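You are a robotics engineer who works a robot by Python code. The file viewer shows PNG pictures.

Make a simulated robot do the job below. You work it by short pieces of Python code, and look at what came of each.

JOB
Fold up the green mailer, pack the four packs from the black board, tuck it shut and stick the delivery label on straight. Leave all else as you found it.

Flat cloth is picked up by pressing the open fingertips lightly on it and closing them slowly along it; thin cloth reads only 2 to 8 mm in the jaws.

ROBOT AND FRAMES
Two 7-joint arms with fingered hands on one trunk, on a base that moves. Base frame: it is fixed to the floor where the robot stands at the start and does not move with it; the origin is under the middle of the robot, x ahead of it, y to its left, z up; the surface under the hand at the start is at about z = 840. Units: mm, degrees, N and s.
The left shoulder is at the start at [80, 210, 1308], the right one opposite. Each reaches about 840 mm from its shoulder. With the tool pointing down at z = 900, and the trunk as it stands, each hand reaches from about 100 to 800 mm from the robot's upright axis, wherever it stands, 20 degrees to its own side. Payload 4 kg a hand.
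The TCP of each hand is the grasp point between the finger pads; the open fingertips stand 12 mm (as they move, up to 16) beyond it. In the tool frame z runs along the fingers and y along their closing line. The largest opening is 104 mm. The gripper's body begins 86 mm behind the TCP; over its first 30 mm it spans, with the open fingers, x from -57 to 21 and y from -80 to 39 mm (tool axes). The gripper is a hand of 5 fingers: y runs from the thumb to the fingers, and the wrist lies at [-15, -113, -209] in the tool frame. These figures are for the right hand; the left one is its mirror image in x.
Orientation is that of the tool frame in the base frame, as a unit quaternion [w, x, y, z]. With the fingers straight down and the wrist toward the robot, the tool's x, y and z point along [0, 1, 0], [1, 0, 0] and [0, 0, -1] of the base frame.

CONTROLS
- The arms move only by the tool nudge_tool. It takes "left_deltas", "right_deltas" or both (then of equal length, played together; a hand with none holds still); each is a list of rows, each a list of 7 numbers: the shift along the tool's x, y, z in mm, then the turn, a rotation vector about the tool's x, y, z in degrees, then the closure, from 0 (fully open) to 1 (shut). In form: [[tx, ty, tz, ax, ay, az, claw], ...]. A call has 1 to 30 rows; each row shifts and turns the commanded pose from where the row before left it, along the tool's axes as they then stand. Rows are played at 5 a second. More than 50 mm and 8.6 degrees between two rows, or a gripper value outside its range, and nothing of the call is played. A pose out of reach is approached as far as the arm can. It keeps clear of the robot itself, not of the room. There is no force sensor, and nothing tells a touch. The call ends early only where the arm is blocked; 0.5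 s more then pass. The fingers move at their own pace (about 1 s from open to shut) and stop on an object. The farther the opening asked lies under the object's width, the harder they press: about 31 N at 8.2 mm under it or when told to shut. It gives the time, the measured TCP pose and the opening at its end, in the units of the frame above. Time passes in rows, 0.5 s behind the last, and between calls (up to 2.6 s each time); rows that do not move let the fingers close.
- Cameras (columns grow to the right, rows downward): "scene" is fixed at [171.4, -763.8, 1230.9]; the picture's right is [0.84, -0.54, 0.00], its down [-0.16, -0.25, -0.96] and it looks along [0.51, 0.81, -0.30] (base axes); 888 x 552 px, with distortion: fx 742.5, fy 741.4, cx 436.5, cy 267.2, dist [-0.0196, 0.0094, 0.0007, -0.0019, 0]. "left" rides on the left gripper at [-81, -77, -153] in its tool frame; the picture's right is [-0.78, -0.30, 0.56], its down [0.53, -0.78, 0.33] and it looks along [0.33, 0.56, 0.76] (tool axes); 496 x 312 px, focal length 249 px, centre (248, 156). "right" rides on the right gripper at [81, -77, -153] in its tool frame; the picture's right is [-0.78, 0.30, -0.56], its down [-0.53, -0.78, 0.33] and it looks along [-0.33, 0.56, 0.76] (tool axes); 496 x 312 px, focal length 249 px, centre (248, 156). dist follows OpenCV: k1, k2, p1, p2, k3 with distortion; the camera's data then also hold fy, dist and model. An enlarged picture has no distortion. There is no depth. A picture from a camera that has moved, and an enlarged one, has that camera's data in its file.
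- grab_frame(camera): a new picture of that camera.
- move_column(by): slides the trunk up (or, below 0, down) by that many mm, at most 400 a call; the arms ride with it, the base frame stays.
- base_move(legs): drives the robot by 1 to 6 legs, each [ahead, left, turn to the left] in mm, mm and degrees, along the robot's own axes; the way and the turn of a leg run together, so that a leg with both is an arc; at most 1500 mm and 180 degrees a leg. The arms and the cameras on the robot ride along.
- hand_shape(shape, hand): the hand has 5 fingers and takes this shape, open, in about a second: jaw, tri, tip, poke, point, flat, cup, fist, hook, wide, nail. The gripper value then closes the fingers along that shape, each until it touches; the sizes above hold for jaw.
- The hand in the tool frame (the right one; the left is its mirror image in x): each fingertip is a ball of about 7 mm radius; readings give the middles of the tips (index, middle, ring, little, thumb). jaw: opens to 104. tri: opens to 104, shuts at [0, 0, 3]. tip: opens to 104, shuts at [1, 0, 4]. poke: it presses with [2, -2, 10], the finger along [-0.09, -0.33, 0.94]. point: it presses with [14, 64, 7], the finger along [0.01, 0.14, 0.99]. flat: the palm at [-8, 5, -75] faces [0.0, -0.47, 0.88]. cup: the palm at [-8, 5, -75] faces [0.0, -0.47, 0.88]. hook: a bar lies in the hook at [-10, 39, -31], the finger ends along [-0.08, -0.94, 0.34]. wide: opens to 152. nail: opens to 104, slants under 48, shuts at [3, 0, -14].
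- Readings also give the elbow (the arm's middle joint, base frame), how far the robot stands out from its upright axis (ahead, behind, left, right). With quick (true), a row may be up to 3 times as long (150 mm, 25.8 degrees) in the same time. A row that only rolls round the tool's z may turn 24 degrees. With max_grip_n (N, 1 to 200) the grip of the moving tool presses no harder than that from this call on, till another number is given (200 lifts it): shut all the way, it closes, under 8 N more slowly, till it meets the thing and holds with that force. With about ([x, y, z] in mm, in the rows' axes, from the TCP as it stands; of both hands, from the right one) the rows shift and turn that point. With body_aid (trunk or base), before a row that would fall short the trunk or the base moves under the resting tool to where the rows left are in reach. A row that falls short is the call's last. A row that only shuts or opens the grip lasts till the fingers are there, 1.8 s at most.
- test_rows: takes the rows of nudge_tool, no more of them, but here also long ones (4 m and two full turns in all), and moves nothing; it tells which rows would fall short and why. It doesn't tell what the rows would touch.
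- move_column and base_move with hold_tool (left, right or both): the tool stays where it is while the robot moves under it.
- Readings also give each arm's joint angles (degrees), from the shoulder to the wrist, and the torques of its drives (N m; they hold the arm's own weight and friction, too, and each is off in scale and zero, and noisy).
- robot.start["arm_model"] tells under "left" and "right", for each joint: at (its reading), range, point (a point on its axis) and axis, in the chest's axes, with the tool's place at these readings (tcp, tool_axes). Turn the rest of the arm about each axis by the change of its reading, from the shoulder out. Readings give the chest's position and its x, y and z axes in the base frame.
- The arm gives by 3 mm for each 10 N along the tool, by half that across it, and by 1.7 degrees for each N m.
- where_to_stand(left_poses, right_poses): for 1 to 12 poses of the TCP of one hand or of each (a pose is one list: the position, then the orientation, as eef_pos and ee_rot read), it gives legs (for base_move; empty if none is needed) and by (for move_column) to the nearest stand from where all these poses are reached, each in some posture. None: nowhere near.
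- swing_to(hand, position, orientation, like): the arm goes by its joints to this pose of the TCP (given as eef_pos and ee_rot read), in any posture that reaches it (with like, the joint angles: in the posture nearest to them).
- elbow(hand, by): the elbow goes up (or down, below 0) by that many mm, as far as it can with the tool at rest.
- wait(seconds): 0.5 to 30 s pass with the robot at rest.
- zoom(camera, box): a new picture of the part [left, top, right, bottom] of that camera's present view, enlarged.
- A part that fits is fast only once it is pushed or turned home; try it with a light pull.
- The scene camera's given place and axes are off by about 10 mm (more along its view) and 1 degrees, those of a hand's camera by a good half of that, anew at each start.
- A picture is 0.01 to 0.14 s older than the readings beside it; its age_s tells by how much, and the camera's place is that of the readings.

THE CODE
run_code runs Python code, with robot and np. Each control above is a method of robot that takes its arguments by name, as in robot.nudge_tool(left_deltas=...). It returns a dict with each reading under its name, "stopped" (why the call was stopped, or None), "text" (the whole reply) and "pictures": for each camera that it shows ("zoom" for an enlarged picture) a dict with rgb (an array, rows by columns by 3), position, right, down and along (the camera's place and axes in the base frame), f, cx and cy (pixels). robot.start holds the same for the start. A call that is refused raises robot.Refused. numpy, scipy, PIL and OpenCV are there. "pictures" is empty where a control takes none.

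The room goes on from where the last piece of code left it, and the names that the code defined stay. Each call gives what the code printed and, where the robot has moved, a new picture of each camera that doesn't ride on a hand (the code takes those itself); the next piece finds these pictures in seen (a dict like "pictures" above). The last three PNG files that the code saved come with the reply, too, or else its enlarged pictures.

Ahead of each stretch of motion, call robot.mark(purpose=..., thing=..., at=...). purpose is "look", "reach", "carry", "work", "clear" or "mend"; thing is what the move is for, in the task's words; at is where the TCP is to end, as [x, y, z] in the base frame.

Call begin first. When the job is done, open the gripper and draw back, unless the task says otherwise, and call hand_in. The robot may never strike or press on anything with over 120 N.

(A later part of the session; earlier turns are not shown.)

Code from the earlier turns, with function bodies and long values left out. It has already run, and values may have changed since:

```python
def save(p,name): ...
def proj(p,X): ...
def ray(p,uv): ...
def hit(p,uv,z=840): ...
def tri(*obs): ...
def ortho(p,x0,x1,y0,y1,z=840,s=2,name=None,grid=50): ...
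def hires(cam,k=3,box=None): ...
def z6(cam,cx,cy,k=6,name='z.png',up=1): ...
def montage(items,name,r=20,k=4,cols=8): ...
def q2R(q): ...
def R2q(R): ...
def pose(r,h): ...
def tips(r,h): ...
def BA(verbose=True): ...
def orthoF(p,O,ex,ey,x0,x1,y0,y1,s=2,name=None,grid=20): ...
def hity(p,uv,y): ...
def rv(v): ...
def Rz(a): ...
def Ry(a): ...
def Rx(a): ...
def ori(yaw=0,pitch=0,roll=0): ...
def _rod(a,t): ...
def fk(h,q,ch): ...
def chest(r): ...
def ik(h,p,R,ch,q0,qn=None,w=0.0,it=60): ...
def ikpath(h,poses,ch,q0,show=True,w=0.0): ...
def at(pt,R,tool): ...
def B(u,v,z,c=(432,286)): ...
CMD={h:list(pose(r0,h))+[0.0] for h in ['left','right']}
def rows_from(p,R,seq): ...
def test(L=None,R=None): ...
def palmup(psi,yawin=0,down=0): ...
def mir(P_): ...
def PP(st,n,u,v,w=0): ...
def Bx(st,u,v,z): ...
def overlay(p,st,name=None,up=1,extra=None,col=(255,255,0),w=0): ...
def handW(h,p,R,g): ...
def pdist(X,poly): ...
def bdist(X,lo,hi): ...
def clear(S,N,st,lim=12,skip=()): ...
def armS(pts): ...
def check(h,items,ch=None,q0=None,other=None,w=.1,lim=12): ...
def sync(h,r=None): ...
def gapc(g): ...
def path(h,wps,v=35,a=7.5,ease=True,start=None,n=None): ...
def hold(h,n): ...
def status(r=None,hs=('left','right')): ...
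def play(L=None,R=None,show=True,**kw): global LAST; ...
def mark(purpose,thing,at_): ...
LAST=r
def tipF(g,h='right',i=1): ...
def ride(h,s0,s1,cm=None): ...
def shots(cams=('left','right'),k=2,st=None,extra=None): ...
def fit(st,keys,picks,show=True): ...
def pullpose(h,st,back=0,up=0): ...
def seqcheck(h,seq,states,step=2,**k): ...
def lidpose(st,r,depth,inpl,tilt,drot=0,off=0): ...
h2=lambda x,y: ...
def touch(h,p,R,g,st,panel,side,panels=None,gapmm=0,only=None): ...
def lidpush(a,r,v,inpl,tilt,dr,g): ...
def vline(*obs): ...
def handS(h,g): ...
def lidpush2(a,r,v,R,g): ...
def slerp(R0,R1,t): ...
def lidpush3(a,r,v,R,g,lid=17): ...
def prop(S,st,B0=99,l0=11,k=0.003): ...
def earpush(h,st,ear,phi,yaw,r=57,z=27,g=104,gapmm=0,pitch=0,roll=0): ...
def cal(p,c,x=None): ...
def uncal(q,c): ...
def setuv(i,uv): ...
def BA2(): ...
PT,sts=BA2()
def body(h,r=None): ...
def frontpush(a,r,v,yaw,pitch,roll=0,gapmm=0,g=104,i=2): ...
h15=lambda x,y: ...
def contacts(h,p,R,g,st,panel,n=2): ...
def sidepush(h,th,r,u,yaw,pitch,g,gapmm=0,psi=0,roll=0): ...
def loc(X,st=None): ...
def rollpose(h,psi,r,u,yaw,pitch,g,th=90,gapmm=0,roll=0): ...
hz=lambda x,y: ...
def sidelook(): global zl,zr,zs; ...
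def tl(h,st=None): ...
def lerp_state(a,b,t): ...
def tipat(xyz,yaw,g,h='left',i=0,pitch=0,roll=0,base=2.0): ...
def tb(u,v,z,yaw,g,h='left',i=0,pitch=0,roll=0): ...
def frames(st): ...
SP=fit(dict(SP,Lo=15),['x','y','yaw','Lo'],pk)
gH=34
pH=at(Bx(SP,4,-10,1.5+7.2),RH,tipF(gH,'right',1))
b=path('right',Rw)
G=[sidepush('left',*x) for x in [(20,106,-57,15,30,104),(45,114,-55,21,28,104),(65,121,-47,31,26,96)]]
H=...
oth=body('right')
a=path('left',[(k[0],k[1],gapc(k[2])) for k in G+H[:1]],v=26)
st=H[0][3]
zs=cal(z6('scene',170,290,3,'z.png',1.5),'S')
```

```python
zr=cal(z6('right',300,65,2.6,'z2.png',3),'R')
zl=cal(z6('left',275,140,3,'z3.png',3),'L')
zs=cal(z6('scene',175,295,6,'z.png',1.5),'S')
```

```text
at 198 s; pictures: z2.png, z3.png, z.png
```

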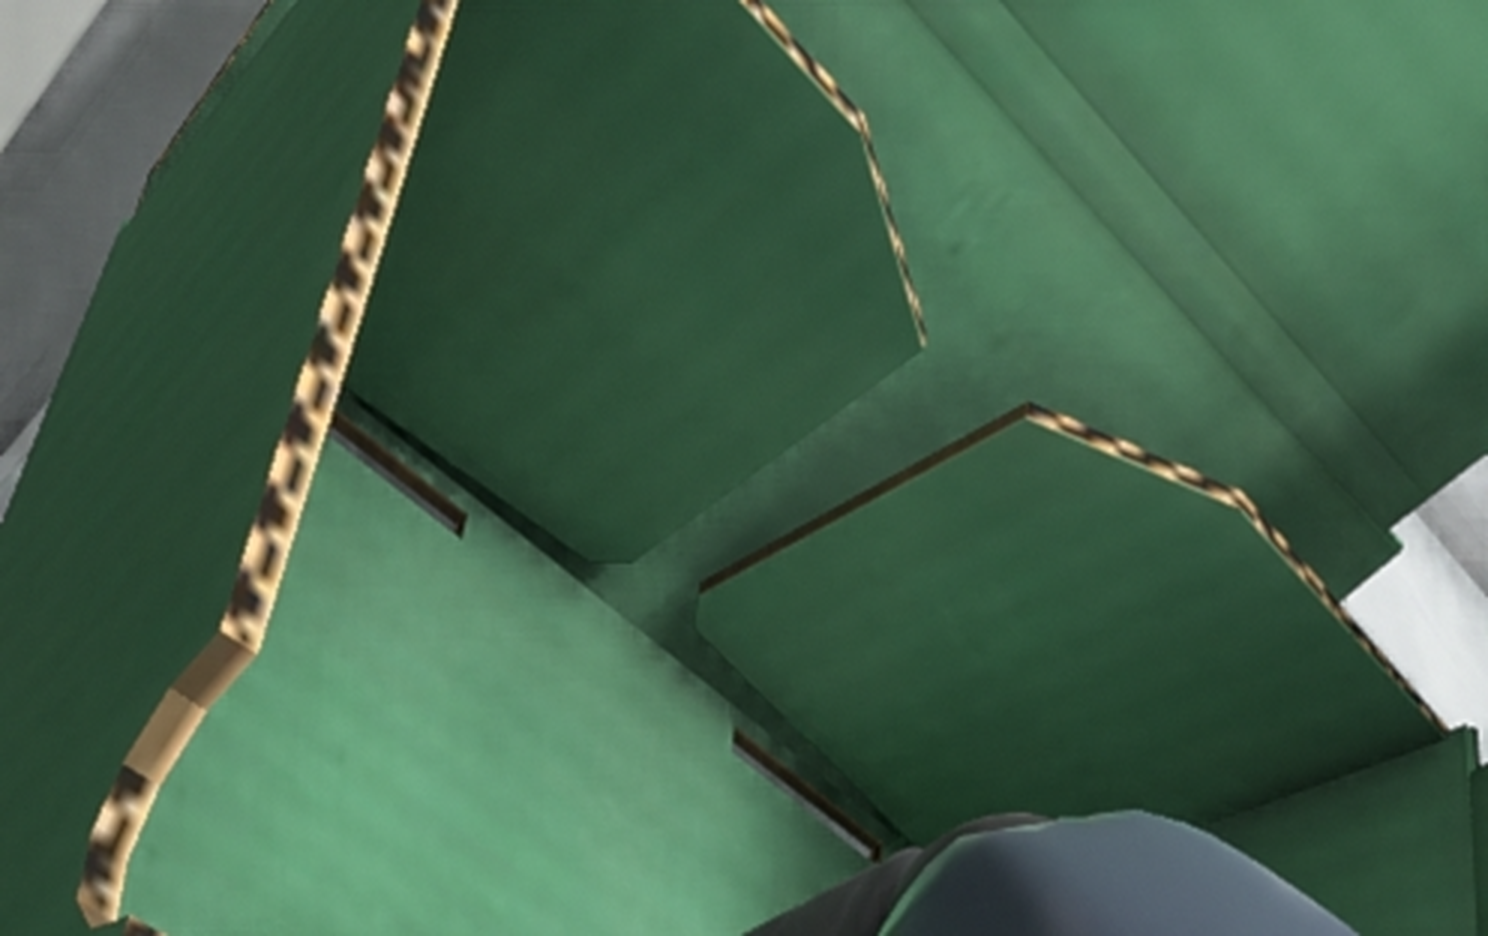

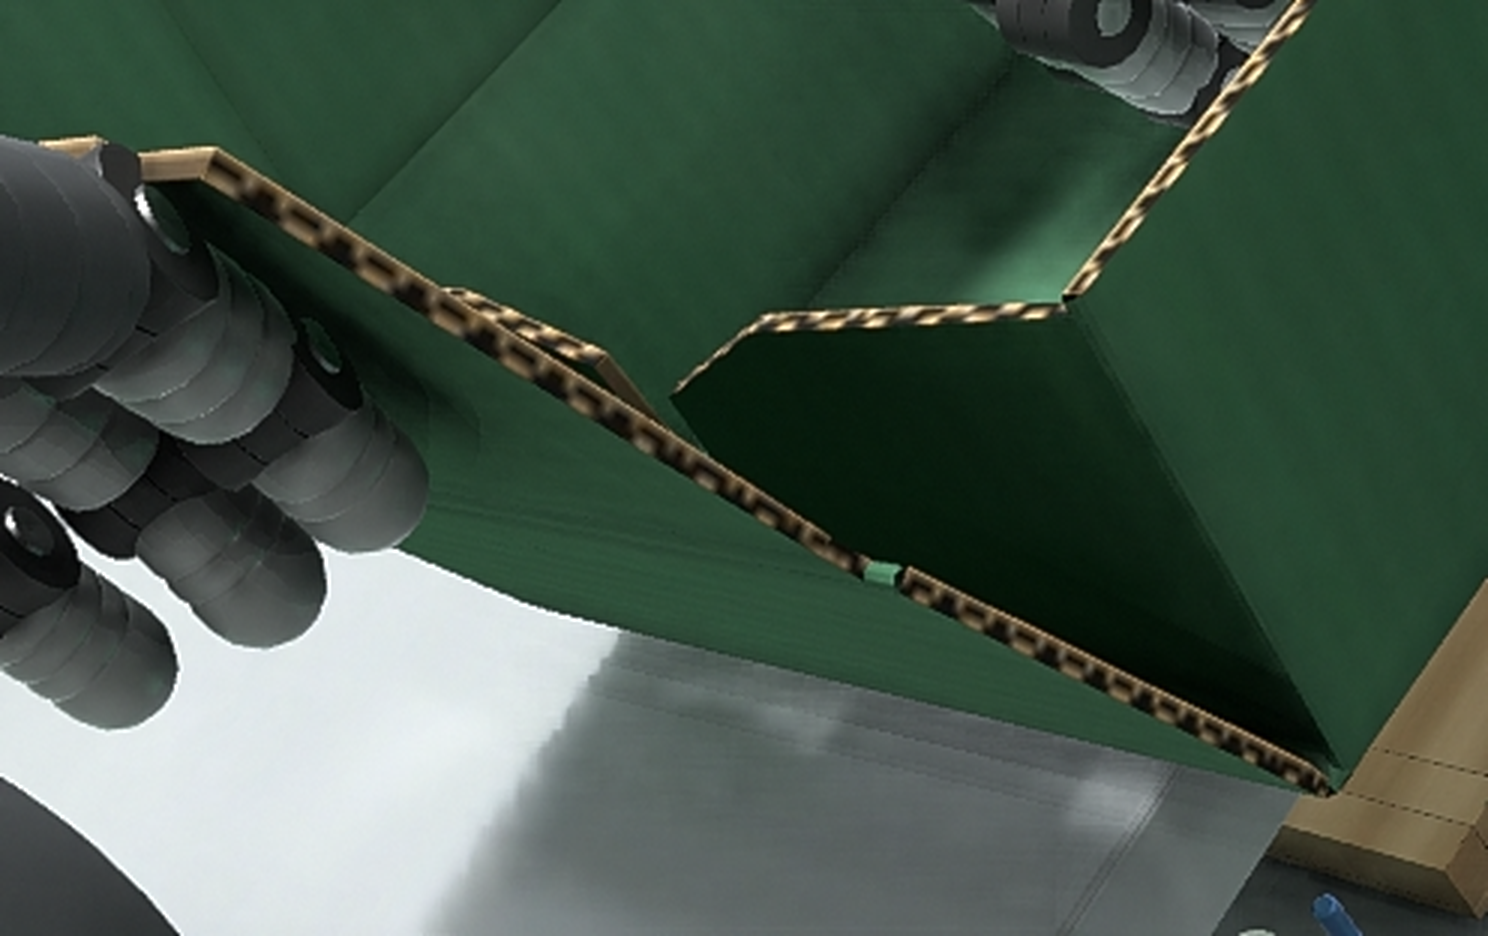

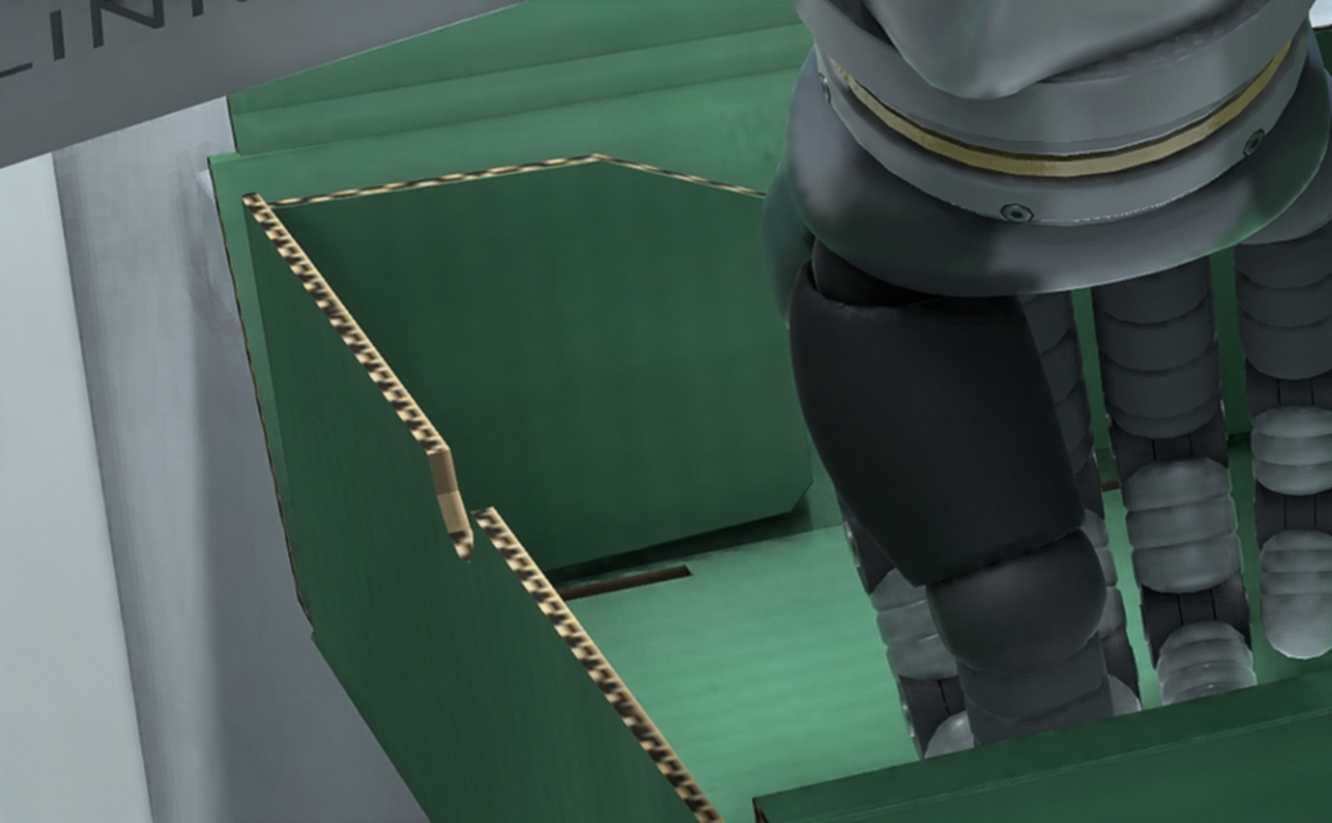

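```python
h3=lambda x,y:((x+.5)/3-.5,(y+.5)/3-.5)
pk=[('base',(-25.5,114.7),zr,h3(462,537)),('base',(25.5,114.7),zr,h3(734,751)),('base',(58,114.7),zr,h3(878,862)),('base',(-25.5,119),zr,h3(467,517)),('base',(-25.5,114.7),zs,h15(693,575)),
('FL',(-133.5,194.5,0),zr,h3(926,345)),('FL',(-146.5,170,0),zr,h3(860,122)),('FL',(-86,194.5),zr,h3(630,563)),('FL',(-82,190),zr,h3(590,562)),('FL',(-146.5,170,0),zs,h15(597,157)),('FL',(-82,190),zs,h15(790,513)),('FL',(-133.5,194.5,0),zl,h3(675,394)),('FL',(-146.5,170,0),zl,h3(763,322)),
('BL',(133.5,194.5,0),zr,h3(1030,410)),('BL',(146.5,170,0),zr,h3(1240,497)),('BL',(133.5,194.5,0),zl,h3(603,357)),('Lo',(80.5,197),zr,h3(1400,545)),('Lo',(-80.5,197,0),zl,h3(903,580)),('Lo',(-80.5,123,0),zl,h3(1335,790)),('Li',(-73,273.6,0),zl,h3(212,162)),('F',(-152,120.5,0),zl,h3(1070,298)),('F',(-152,120.5,0),zs,h15(252,198)),('F',(-152,-11,0),zs,h15(485,512)),('Lo',(-80.5,197),zs,h15(211,158))]
S9=fit(dict(SP,tilt=6,Lo=55,Ls=3,Li=3,yaw=0),['x','y','yaw','tilt','Lo','Li','BL','FL','F','B'],pk)
T=frames(S9);X=PP(S9,'FL',-82,190,-1.5);print('ear corner in base frame',(T['base'][0].T@(X-T['base'][1])).round(1),'in Lo',(T['Lo'][0].T@(X-T['Lo'][1])).round(1))
r=robot.grab_frame(camera='left');print(r.keys()) 
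status(LAST,['right']);tl('right',S9)
```

```text
{'x': 422.98, 'y': 136.42, 'yaw': 1.74, 'tilt': 4.27, 'Lo': 65.68, 'Li': 4.03, 'BL': 89.04, 'FL': 88.25, 'F': 87.78, 'B': 85.34} res mm [0.3 0.4 0.7 0.4 0.2 1.1 0.4 0.2 0.8 0.2 0.8 0.8 0.7 0.7 0.4 0.8 0.7 0.8
 0.7 0.3 0.3 0.6 0.4 0.4]
ear corner in base frame [ -9.2 123.6   5.7] in Lo [ -9.2 128.5   1.8]
dict_keys(['stopped', 'text', 'taken', 'pictures'])
right pos [407.4 115.3 857.5] err [ 1.5  0.8 11.9] rot err [ 0.5 -0.3 -0.6] gap 34.2 q [-50.6, 28.2, 44.5, 77.0, 16.0, -84.4, -75.5] el [101.9, -31.2, 1008.3]
   tips [[5.5, 17.1, 1.9], [-10.5, 23.7, 2.5], [-26.4, 24.5, 0.3], [-42.2, 26.4, -12.2], [-0.9, -26.0, 1.5]] tq [-2.76, 0.39, -1.41, -2.74, -0.47, -0.86, -0.12]
right [[-18.7, -2.9, 14.0], [-1.8, 1.0, 14.3], [13.9, -0.9, 17.4], [29.1, -1.7, 30.8], [-19.6, -46.4, 14.3]]
at 198 s; pictures: none, as the robot has not moved
```

```python
r=robot.wait(seconds=0.5);LAST=r;status(r,['left','right'])
zr=cal(z6('right',300,65,2.6,'z2.png',3),'R');overlay(zr,S9,'z2.png',up=3)
zr6=cal(z6('right',270,68,6,'z3.png',3),'R')
```

```text
left pos [336.9 336.  944.3] err [-2.7  3.9 -1.9] rot err [-0.8  0.1  1.1] gap 87.9 q [-48.1, -26.2, 75.5, 111.0, 75.8, -69.4, -59.5] el [-77.4, 370.4, 1015.8]
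   tips [[-5.0, 52.7, 2.5], [11.3, 52.5, 4.3], [27.3, 51.6, -0.8], [43.3, 52.1, -15.4], [1.0, -51.9, 3.0]] tq [-6.64, 1.93, -2.25, 10.7, 3.85, -0.04, 0.14]
right pos [409.2 113.3 860.8] err [ 3.3 -1.2 15.2] rot err [ 1.3 -0.9 -0.8] gap 33.1 q [-50.5, 28.1, 44.8, 77.6, 16.8, -84.4, -75.8] el [101.5, -33.3, 1010.7]
   tips [[6.5, 17.9, 2.5], [-10.9, 24.8, 3.1], [-26.4, 24.5, 0.3], [-42.2, 26.4, -12.2], [0.7, -25.0, 2.9]] tq [-4.45, -1.03, -2.42, -5.68, -0.38, -1.34, -0.09]
at 198 s; pictures: scene, z2.png, z3.png
```

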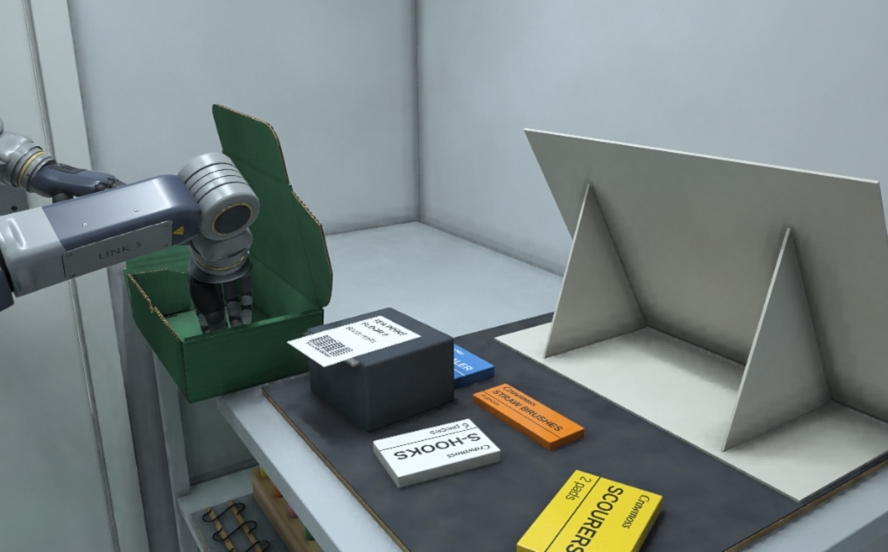

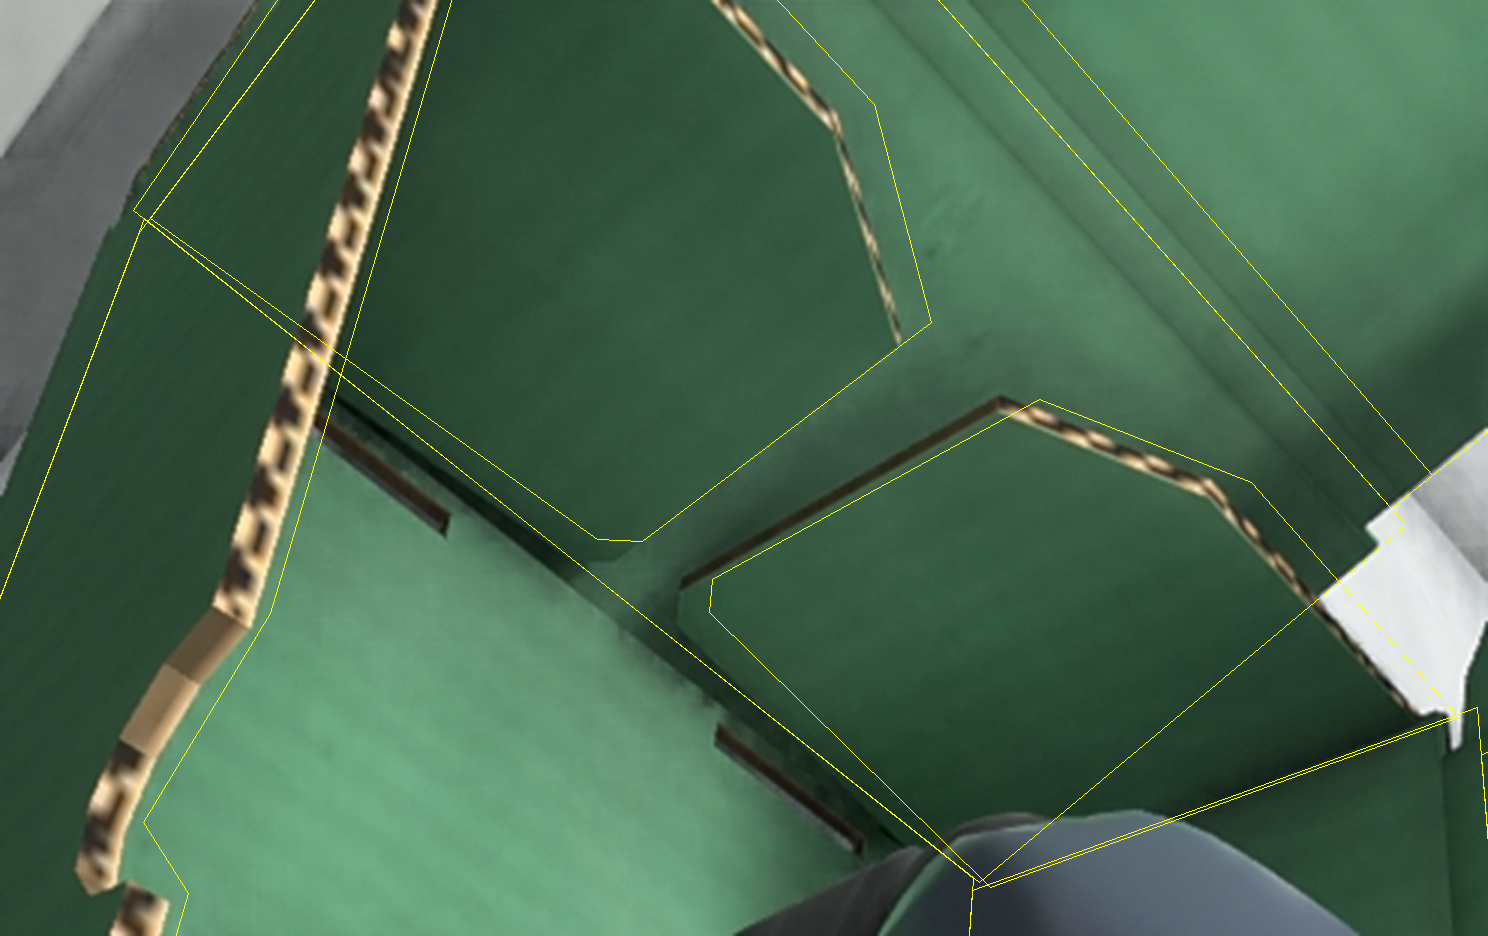

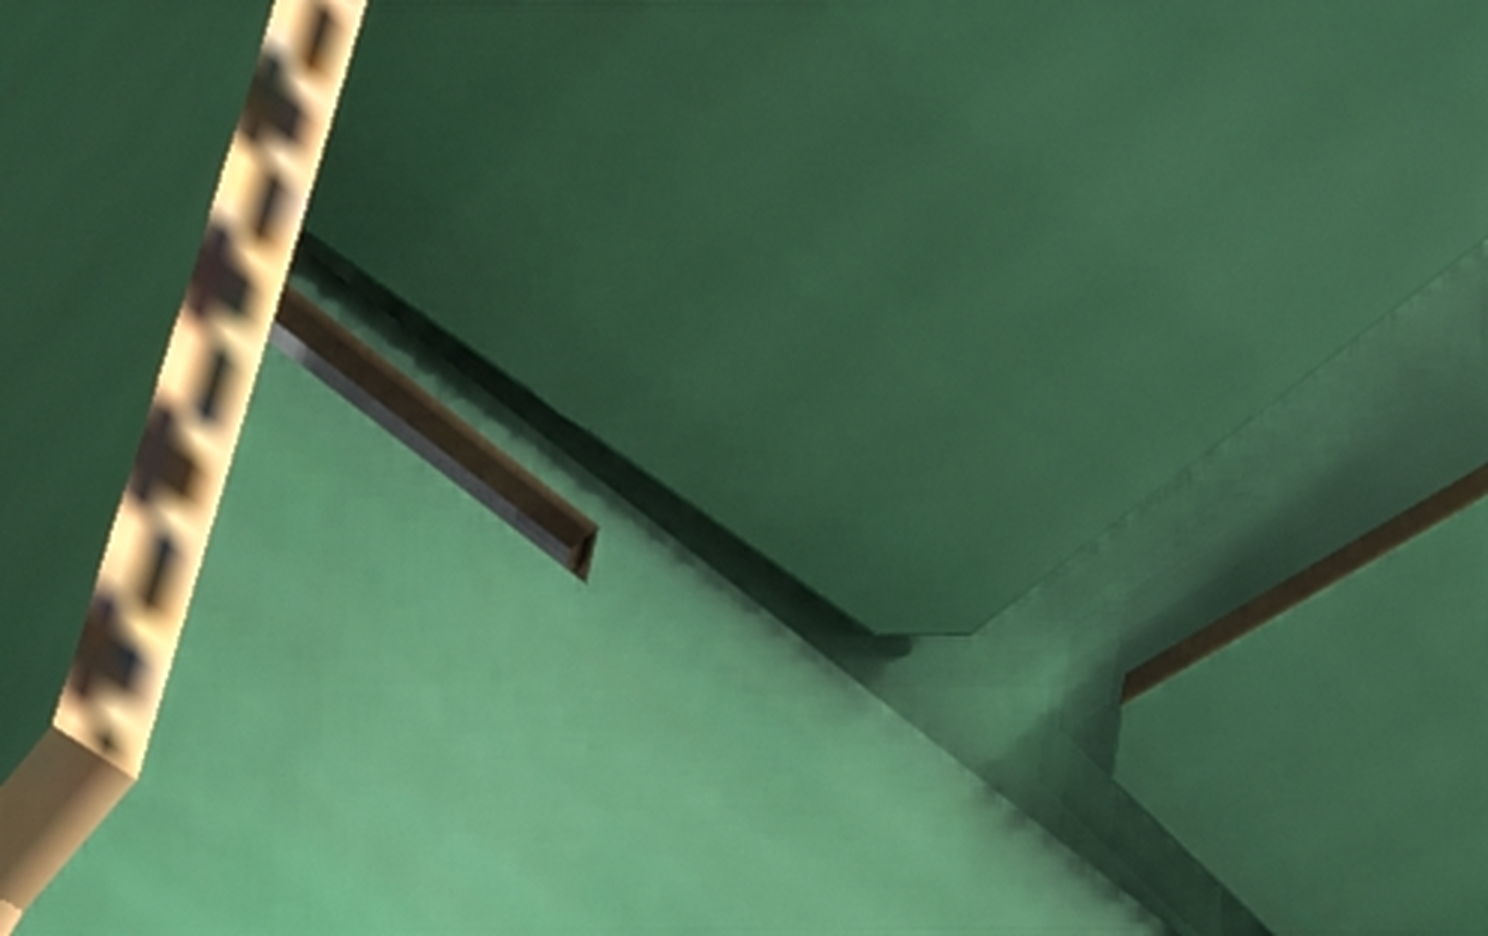

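```python
zw=cal(z6('right',440,30,4,'z.png',2),'R')
for rr in (200,220,240,260,273):
    X=PP(S9,'Li',76.5-(rr-203)/70.6*3.5,rr,0);T=frames(dict(S9,lid=15.4))['WL'];print(rr,(T[0].T@(X-T[1])).round(1))
```

```text
200 [151.  154.8   8.6]
220 [169.9 160.7   6. ]
240 [188.9 166.7   3.5]
260 [207.8 172.6   0.9]
273 [220.1 176.5  -0.8]
at 198 s; pictures: z.png
```

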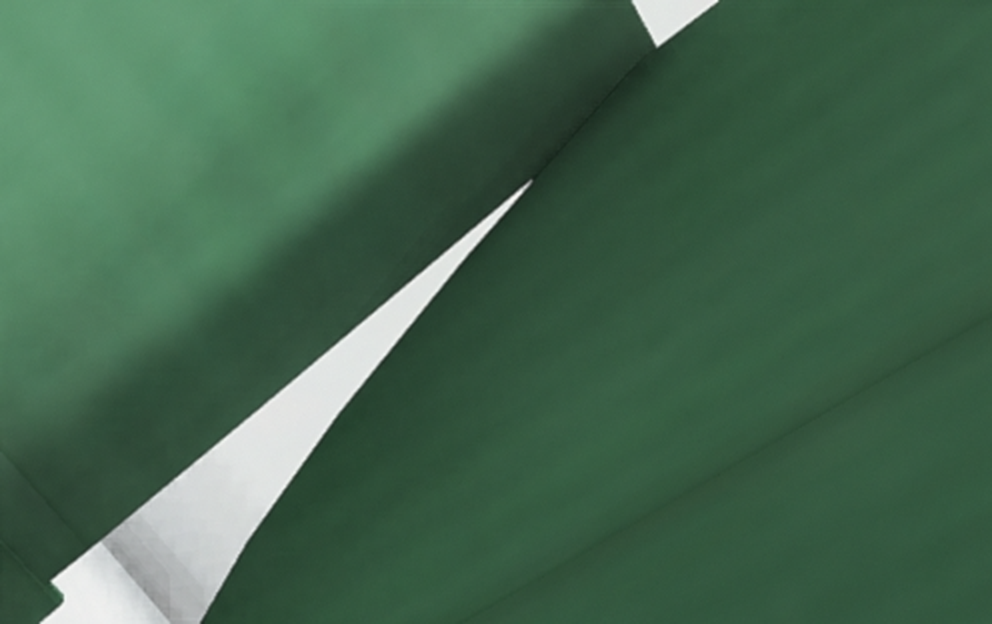

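```python
SP=dict(S9,tilt=0,x=421.5,y=137.5,yaw=2.2,F=90,Lo=60,Ls=2,Li=2,lid=15.4);RB=Rz(SP['yaw'])
p0,R0,c0=CMD['right'];piv=p0+R0@tipF(gH,'right',1);print(loc(piv))
for ang in (0,6,9,12,15):
    Q=RB@Ry(ang)@RB.T;p=piv+Q@(p0-piv)+[0,0,8];R=Q@R0
    o=check('right',[(f'{ang}',p,R,gH,dict(SP,lid=l_)) for l_ in (15.4,7)],w=.01,lim=14)
k=sidepush('left',57,114,-34,38,23,90);print(k[0],CMD['left'][0],contacts('left',*k,'Li',2))
```

```text
[-1.51062755 -0.57769844  0.7       ]
0        [-25  23   5  76  30 -80 -65]  el [119 -95 996] wr [ 396    1 1063] ['base:idx_tip -0', 'table:idx_tip 3'] 
0        [-18  23  -4  76  33 -78 -62]  el [ 124 -109  996] wr [ 396    1 1063] ['base:idx_tip -0', 'table:idx_tip 3'] 
6        [-24  28   7  70  31 -84 -63]  el [ 137  -87 1004] wr [ 418    2 1065] ['base:mid_tip 0', 'table:mid_tip 3'] 
6        [-19  27  -2  70  34 -83 -61]  el [ 142 -100 1004] wr [ 418    2 1065] ['base:mid_tip 0', 'table:mid_tip 3'] 
9        [-24  30   7  67  31 -86 -63]  el [ 147  -83 1009] wr [ 429    3 1065] ['base:mid_tip 0', 'lid:fore 7', 'WR:fore 6', 'T:fore 8', 'table:mid_tip 3'] 
9        [-19  29   0  67  34 -85 -61]  el [ 151  -96 1008] wr [ 429    3 1065] ['base:mid_tip 0', 'table:mid_tip 3'] 
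12       [-24  32   8  64  31 -88 -62]  el [ 156  -79 1014] wr [ 441    3 1065] ['base:mid_tip 0', 'lid:fore -3', 'WR:fore -5', 'T:fore -1', 'table:mid_tip 3'] 
12       [-19  32   1  64  34 -87 -60]  el [ 160  -91 1013] wr [ 441    3 1065] ['base:mid_tip 0', 'table:mid_tip 3'] 
15       [-24  34   9  61  31 -90 -62]  el [ 165  -75 1019] wr [ 452    3 1064] ['base:mid_tip 0', 'lid:fore -13', 'WR:fore -16', 'T:fore -9', 'table:mid_tip 3'] 
15       [-20  34   2  61  35 -89 -60]  el [ 168  -87 1019] wr [ 452    3 1064] ['base:mid_tip 0', 'lid:fore 7', 'WR:fore 3', 'T:fore 9', 'table:mid_tip 3'] 
[343.25499517 374.15137512 907.4446481 ] [339.59653221 332.14248683 946.24509627] [('idx', [-49.0, 277.0, -10.0], np.float64(0.0)), ('idx', [-49.0, 277.0, -10.0], np.float64(0.0))]
at 198 s; pictures: none, as the robot has not moved
```

```python
k=rollpose('left',6,38,-29,41,22,88,th=60);print(k[0],CMD['left'][0],contacts('left',*k,'Li',2))
Q=RB@Ry(14)@RB.T;pq=piv+Q@(p0-piv);Rq=Q@R0
a=path('left',[(k[0],k[1],gapc(88))],n=4,ease=False)
b=hold('right',2)+[(piv+(RB@Ry(x)@RB.T)@(p0-piv),(RB@Ry(x)@RB.T)@R0,c0) for x in (2,5.5,9,12,14)]
mark('mend','lid of the green mailer',pq)
r=play(L=a,R=b)
st=dict(SP,lid=9)
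V=shots(('left','right'),2,st);zs=cal(z6('scene',220,220,2,'z.png',1),'S');overlay(zs,st,'z.png',up=1.5)
```

```text
[339.75738067 362.76319974 918.51811697] [339.59653221 332.14248683 946.24509627] [('idx', [-54.0, 279.0, -10.0], np.float64(-0.0)), ('idx', [-54.0, 279.0, -10.0], np.float64(-0.0))]
rows 7 t 200.3 chest [-49.1, 71.8, 1278.3] 
left pos [339.3 361.1 917.7] err [-0.5 -1.7 -0.8] rot err [-0.1  0.2  0.2] gap 88.7 q [-52.5, -26.6, 81.0, 103.1, 79.9, -71.0, -68.0] el [-72.1, 375.8, 1010.8]
   tips [[-5.0, 49.6, 3.6], [11.3, 52.5, 4.3], [27.3, 51.6, -0.8], [43.3, 52.1, -15.4], [1.0, -51.9, 3.0]] tq [-0.91, -3.87, 2.04, 6.69, 1.1, 0.41, 0.05]
right pos [407.4 117.9 856.6] err [0.3 3.4 7.5] rot err [ 0.9 -1.  -0. ] gap 32.0 q [-42.7, 37.4, 43.3, 63.6, 12.4, -92.9, -73.1] el [146.9, -15.9, 1032.9]
   tips [[6.5, 24.1, 3.6], [-10.2, 22.6, 2.6], [-26.4, 25.4, -0.4], [-42.2, 26.4, -12.2], [0.7, -25.0, 2.9]] tq [1.4, 4.44, -0.74, 1.59, -1.26, 0.27, -0.03]
at 200 s; pictures: scene, left.png, right.png, z.png
```

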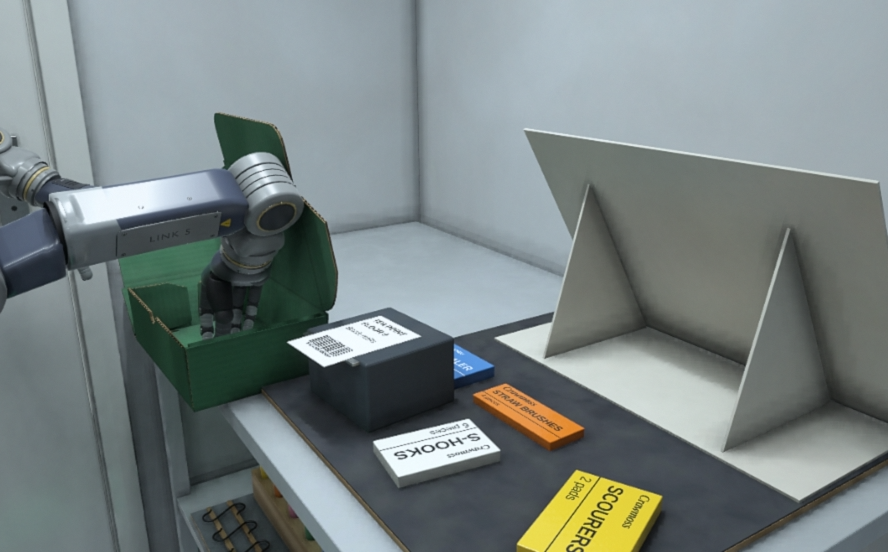

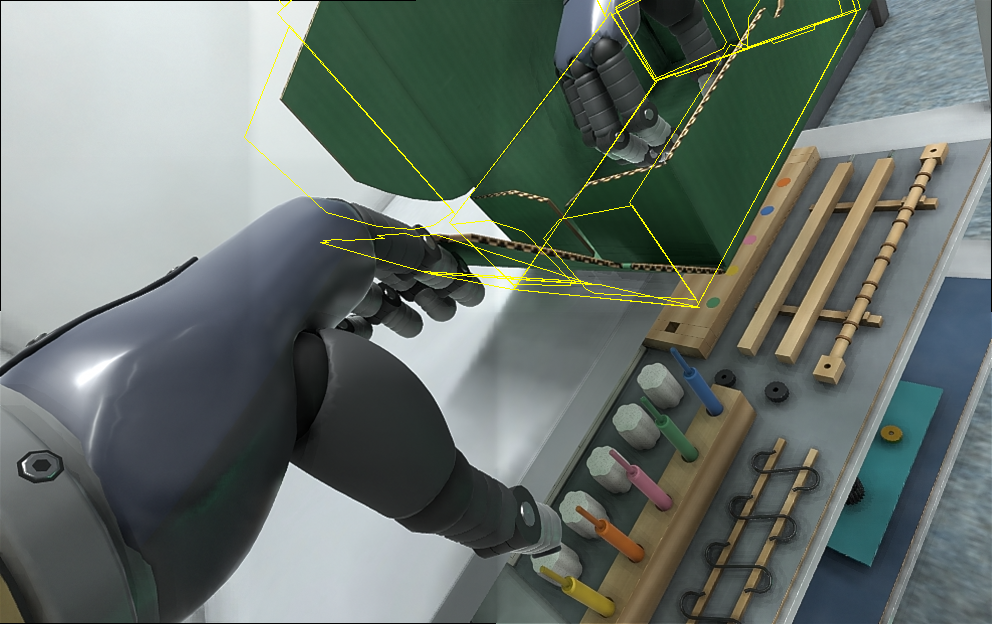

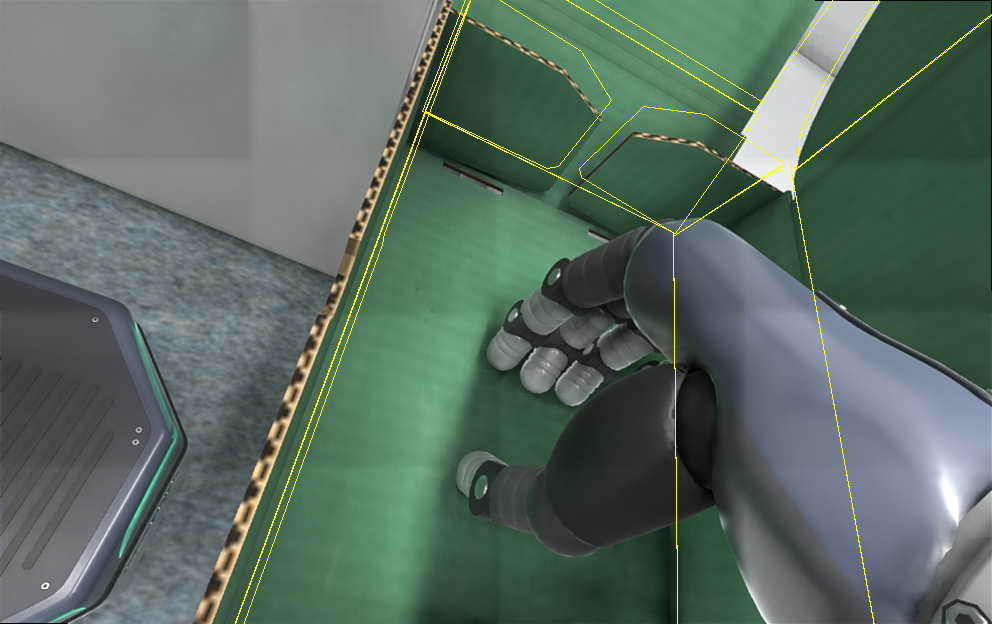

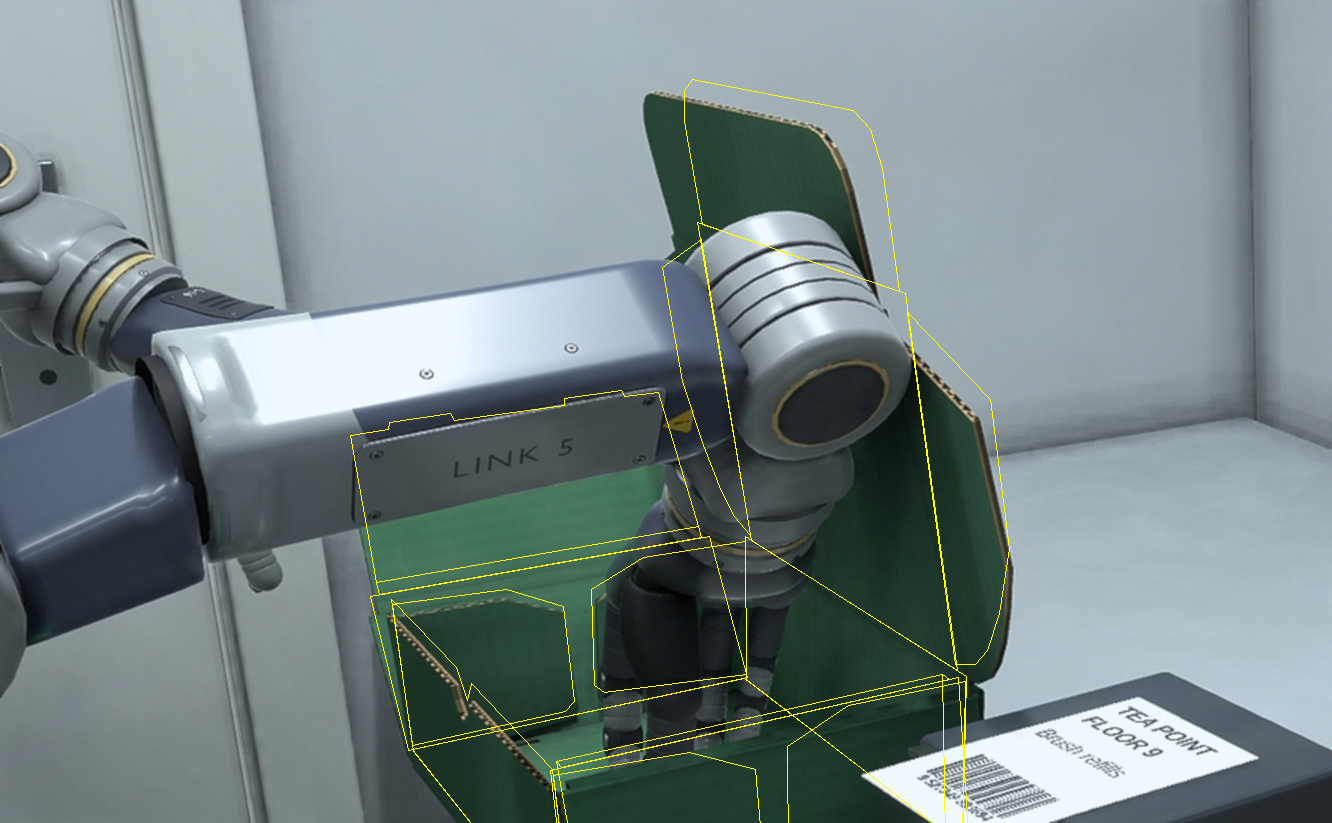

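```python
l,r_=V['left'],V['right']
pk=[('base',(-58,114.7),r_,(442,168)),('base',(-25.5,114.7),r_,(502,196)),('base',(25.5,114.7),r_,(588,235)),('B',(152,120.5),r_,(792,193)),('B',(152,120.5),l,(470,198)),('Lo',(-80.5,123,0),l,(724,270)),('Lo',(-80.5,197,0),l,(632,267)),('F',(-152,120.5,0),l,(667,162)),('F',(-152,120.5,0),r_,(446,8)),('FL',(-133.5,194.5,0),r_,(600,119)),('BL',(133.5,194.5,0),r_,(633,135)),('WL',(277.5,176),l,(283,99)),('WL',(220,176),l,(354,179)),('WR',(277.5,-176,0),zs,h15(975,418)),('B',(152,-120.5,0),zs,h15(981,686)),('F',(-152,120.5,0),zs,h15(391,617))]
S9=fit(dict(SP,y=122),['x','y','yaw','tilt','Lo','BL','FL','F','B','lid'],pk)
print([PP(S9,'Ro',u,-123,-1.5).round(0) for u in (-80,80)]);tl('right',S9)
overlay(zs,S9,'z.png',up=1.5)
zb=cal(z6('scene',265,375,5,'z2.png',1.5),'S');print({k:v for k,v in PT.items()})
```

```text
{'x': 418.44, 'y': 113.53, 'yaw': 2.34, 'tilt': 0.13, 'Lo': 51.31, 'BL': 88.36, 'FL': 85.63, 'F': 88.14, 'B': 85.47, 'lid': 14.82} res mm [0.5 0.5 0.7 2.4 1.4 1.3 1.  0.8 3.1 0.2 0.9 0.6 3.4 2.5 3.9 1.2]
[array([344., -14., 841.]), array([503.,  -8., 841.])]
right [[-13.9, 29.7, 12.1], [2.3, 25.5, 10.3], [19.0, 25.5, 10.4], [36.5, 23.9, 19.2], [-16.1, -19.7, 12.9]]
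{'BRe_a': array([752.70473614, 114.00119419, 842.84796976]), 'FRe_a': array([488.25383482,  71.6898261 , 842.74537971]), 'FRe_b': array([472.02756977,  93.92455004, 842.65957724]), 'F_l': array([420.42558962, 379.88314645, 842.94668528]), 'F_r': array([458.79201907, 142.01724537, 842.26214692]), 'Lin_f': array([474.60021191, 544.80303818, 842.93476661]), 'Rin_b': array([705.14212262,  26.20186763, 843.08391617]), 'Rin_f': array([560.61756693,   3.4124826 , 843.0877076 ]), 'Rout_b': array([701.20927386, 103.28567995, 841.6382061 ]), 'Rout_f': array([541.28797926,  77.6189311 , 843.46293995]), 'Rw_a': array([892.53668624, 155.83436448, 842.6196218 ]), 'Rw_b': array([835.04464601, 145.77987393, 843.50370422]), 'blue_l': array([648.23661869, -43.81800995, 862.16678781]), 'blue_r': array([ 651.94364514, -133.10830572,  862.09994737]), 'brd_fl': array([420.4026147 ,  -9.34380232, 847.86209493]), 'lab_bl': array([430.42052715, -74.43065103, 923.83883824]), 'lab_br': array([ 437.23281368, -150.54664647,  923.7905656 ]), 'lab_tl': array([543.65928538, -64.18697752, 925.01862007]), 'lab_tr': array([ 551.16661779, -140.60864357,  925.14420779]), 'lid_r': array([911.56497643, 222.61895885, 842.55866769]), 'n_l': array([437.95468558, 271.83120157, 842.85441245]), 'n_r': array([441.59416497, 249.74447021, 842.93863573]), 'or_br': array([ 600.18094587, -290.36401867,  858.14501321]), 'or_tl': array([ 640.24783216, -169.010957  ,  858.01221685]), 'sLb_2': array([628.48817502, 407.61601808, 843.20885994]), 'sLf_2': array([546.02111037, 394.76209549, 843.23639881]), 'sRb_1': array([633.40053178, 175.91280088, 843.21750655]), 'sRb_2': array([665.53982307, 176.90980541, 843.4519483 ]), 'sRf_1': array([550.40573117, 162.62846211, 843.34078178]), 'sRf_2': array([583.0914188 , 163.59860339, 843.3653885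 ]), 'st_fl': array([715.8987319 , -46.24472223, 851.96884766]), 'st_top': array([ 760.13885479, -467.36024623, 1114.44590384]), 'strut1': array([ 787.45633425, -129.01857138, 1055.72848303]), 'strut2': array([ 788.8462625 , -381.9079686 , 1055.66698063]), 'wh_1': array([ 559.79681279, -214.6172872 ,  860.21651765]), 'wh_2': array([ 550.83208961, -277.94583481,  859.75663   ]), 'wh_3': array([ 452.46752217, -264.15439858,  859.78666202]), 'wh_4': array([ 461.48903157, -199.78129321,  859.95251141])}
at 200 s; pictures: z.png, z2.png
```

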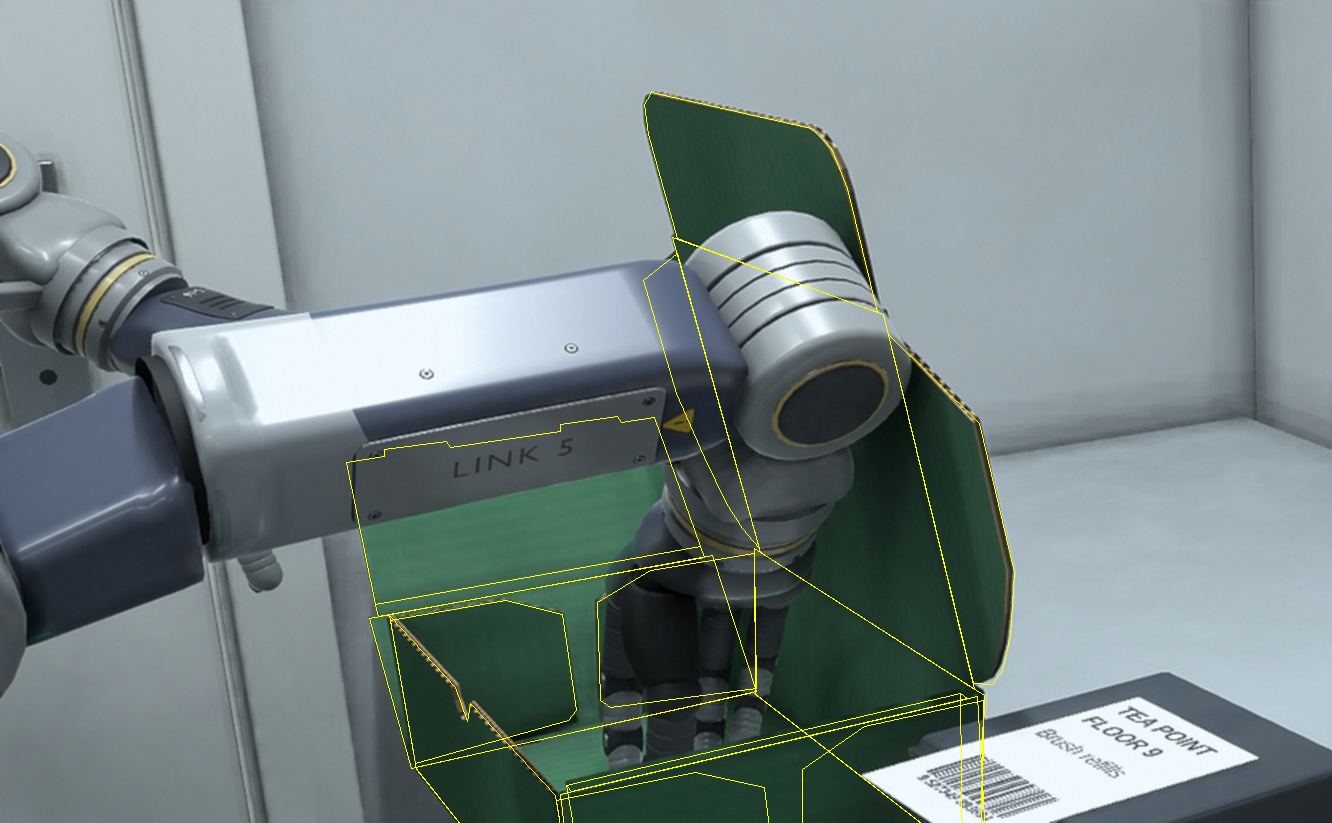

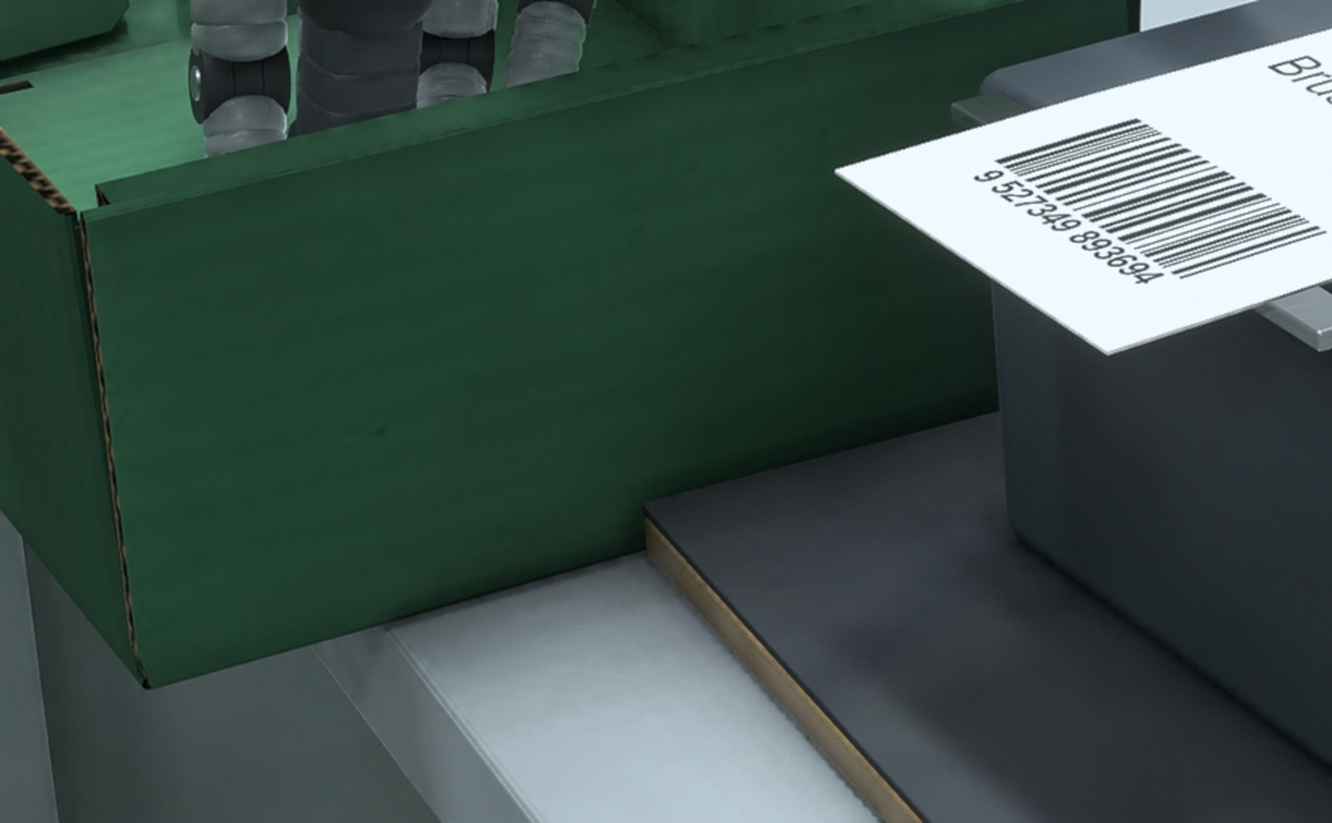

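```python
SP=dict(S9,tilt=0,y=114.5,Ls=2,Li=2);RB=Rz(SP['yaw'])
p0,R0,c0=CMD['right'];piv=p0+R0@np.array([-26.4,25.4,-0.4])
b=[(piv+(RB@Ry(x)@RB.T)@(p0-piv),(RB@Ry(x)@RB.T)@R0,c0) for x in (2.5,5,7)]
mark('mend','lid of the green mailer',b[-1][0])
r=play(R=b)
st=dict(SP,lid=7)
V=shots(('left','right'),2,st);zs=cal(z6('scene',220,220,2,'z.png',1),'S');overlay(zs,st,'z.png',up=1.5)
```

```text
rows 3 t 201.4 chest [-48.7, 72.1, 1278.3] 
right pos [409.7 116.8 859.7] err [1.7 2.2 7. ] rot err [ 1.2 -1.1  0.3] gap 33.2 q [-38.3, 42.2, 42.7, 55.3, 10.6, -96.2, -71.4] el [170.5, -13.3, 1047.8]
   tips [[6.5, 24.1, 3.6], [-10.9, 26.3, 4.8], [-27.1, 24.7, 0.3], [-42.2, 26.4, -12.2], [0.7, -25.0, 2.9]] tq [1.34, 4.64, -0.89, 1.75, -1.38, 0.03, 0.0]
at 201 s; pictures: scene, left.png, right.png, z.png
```

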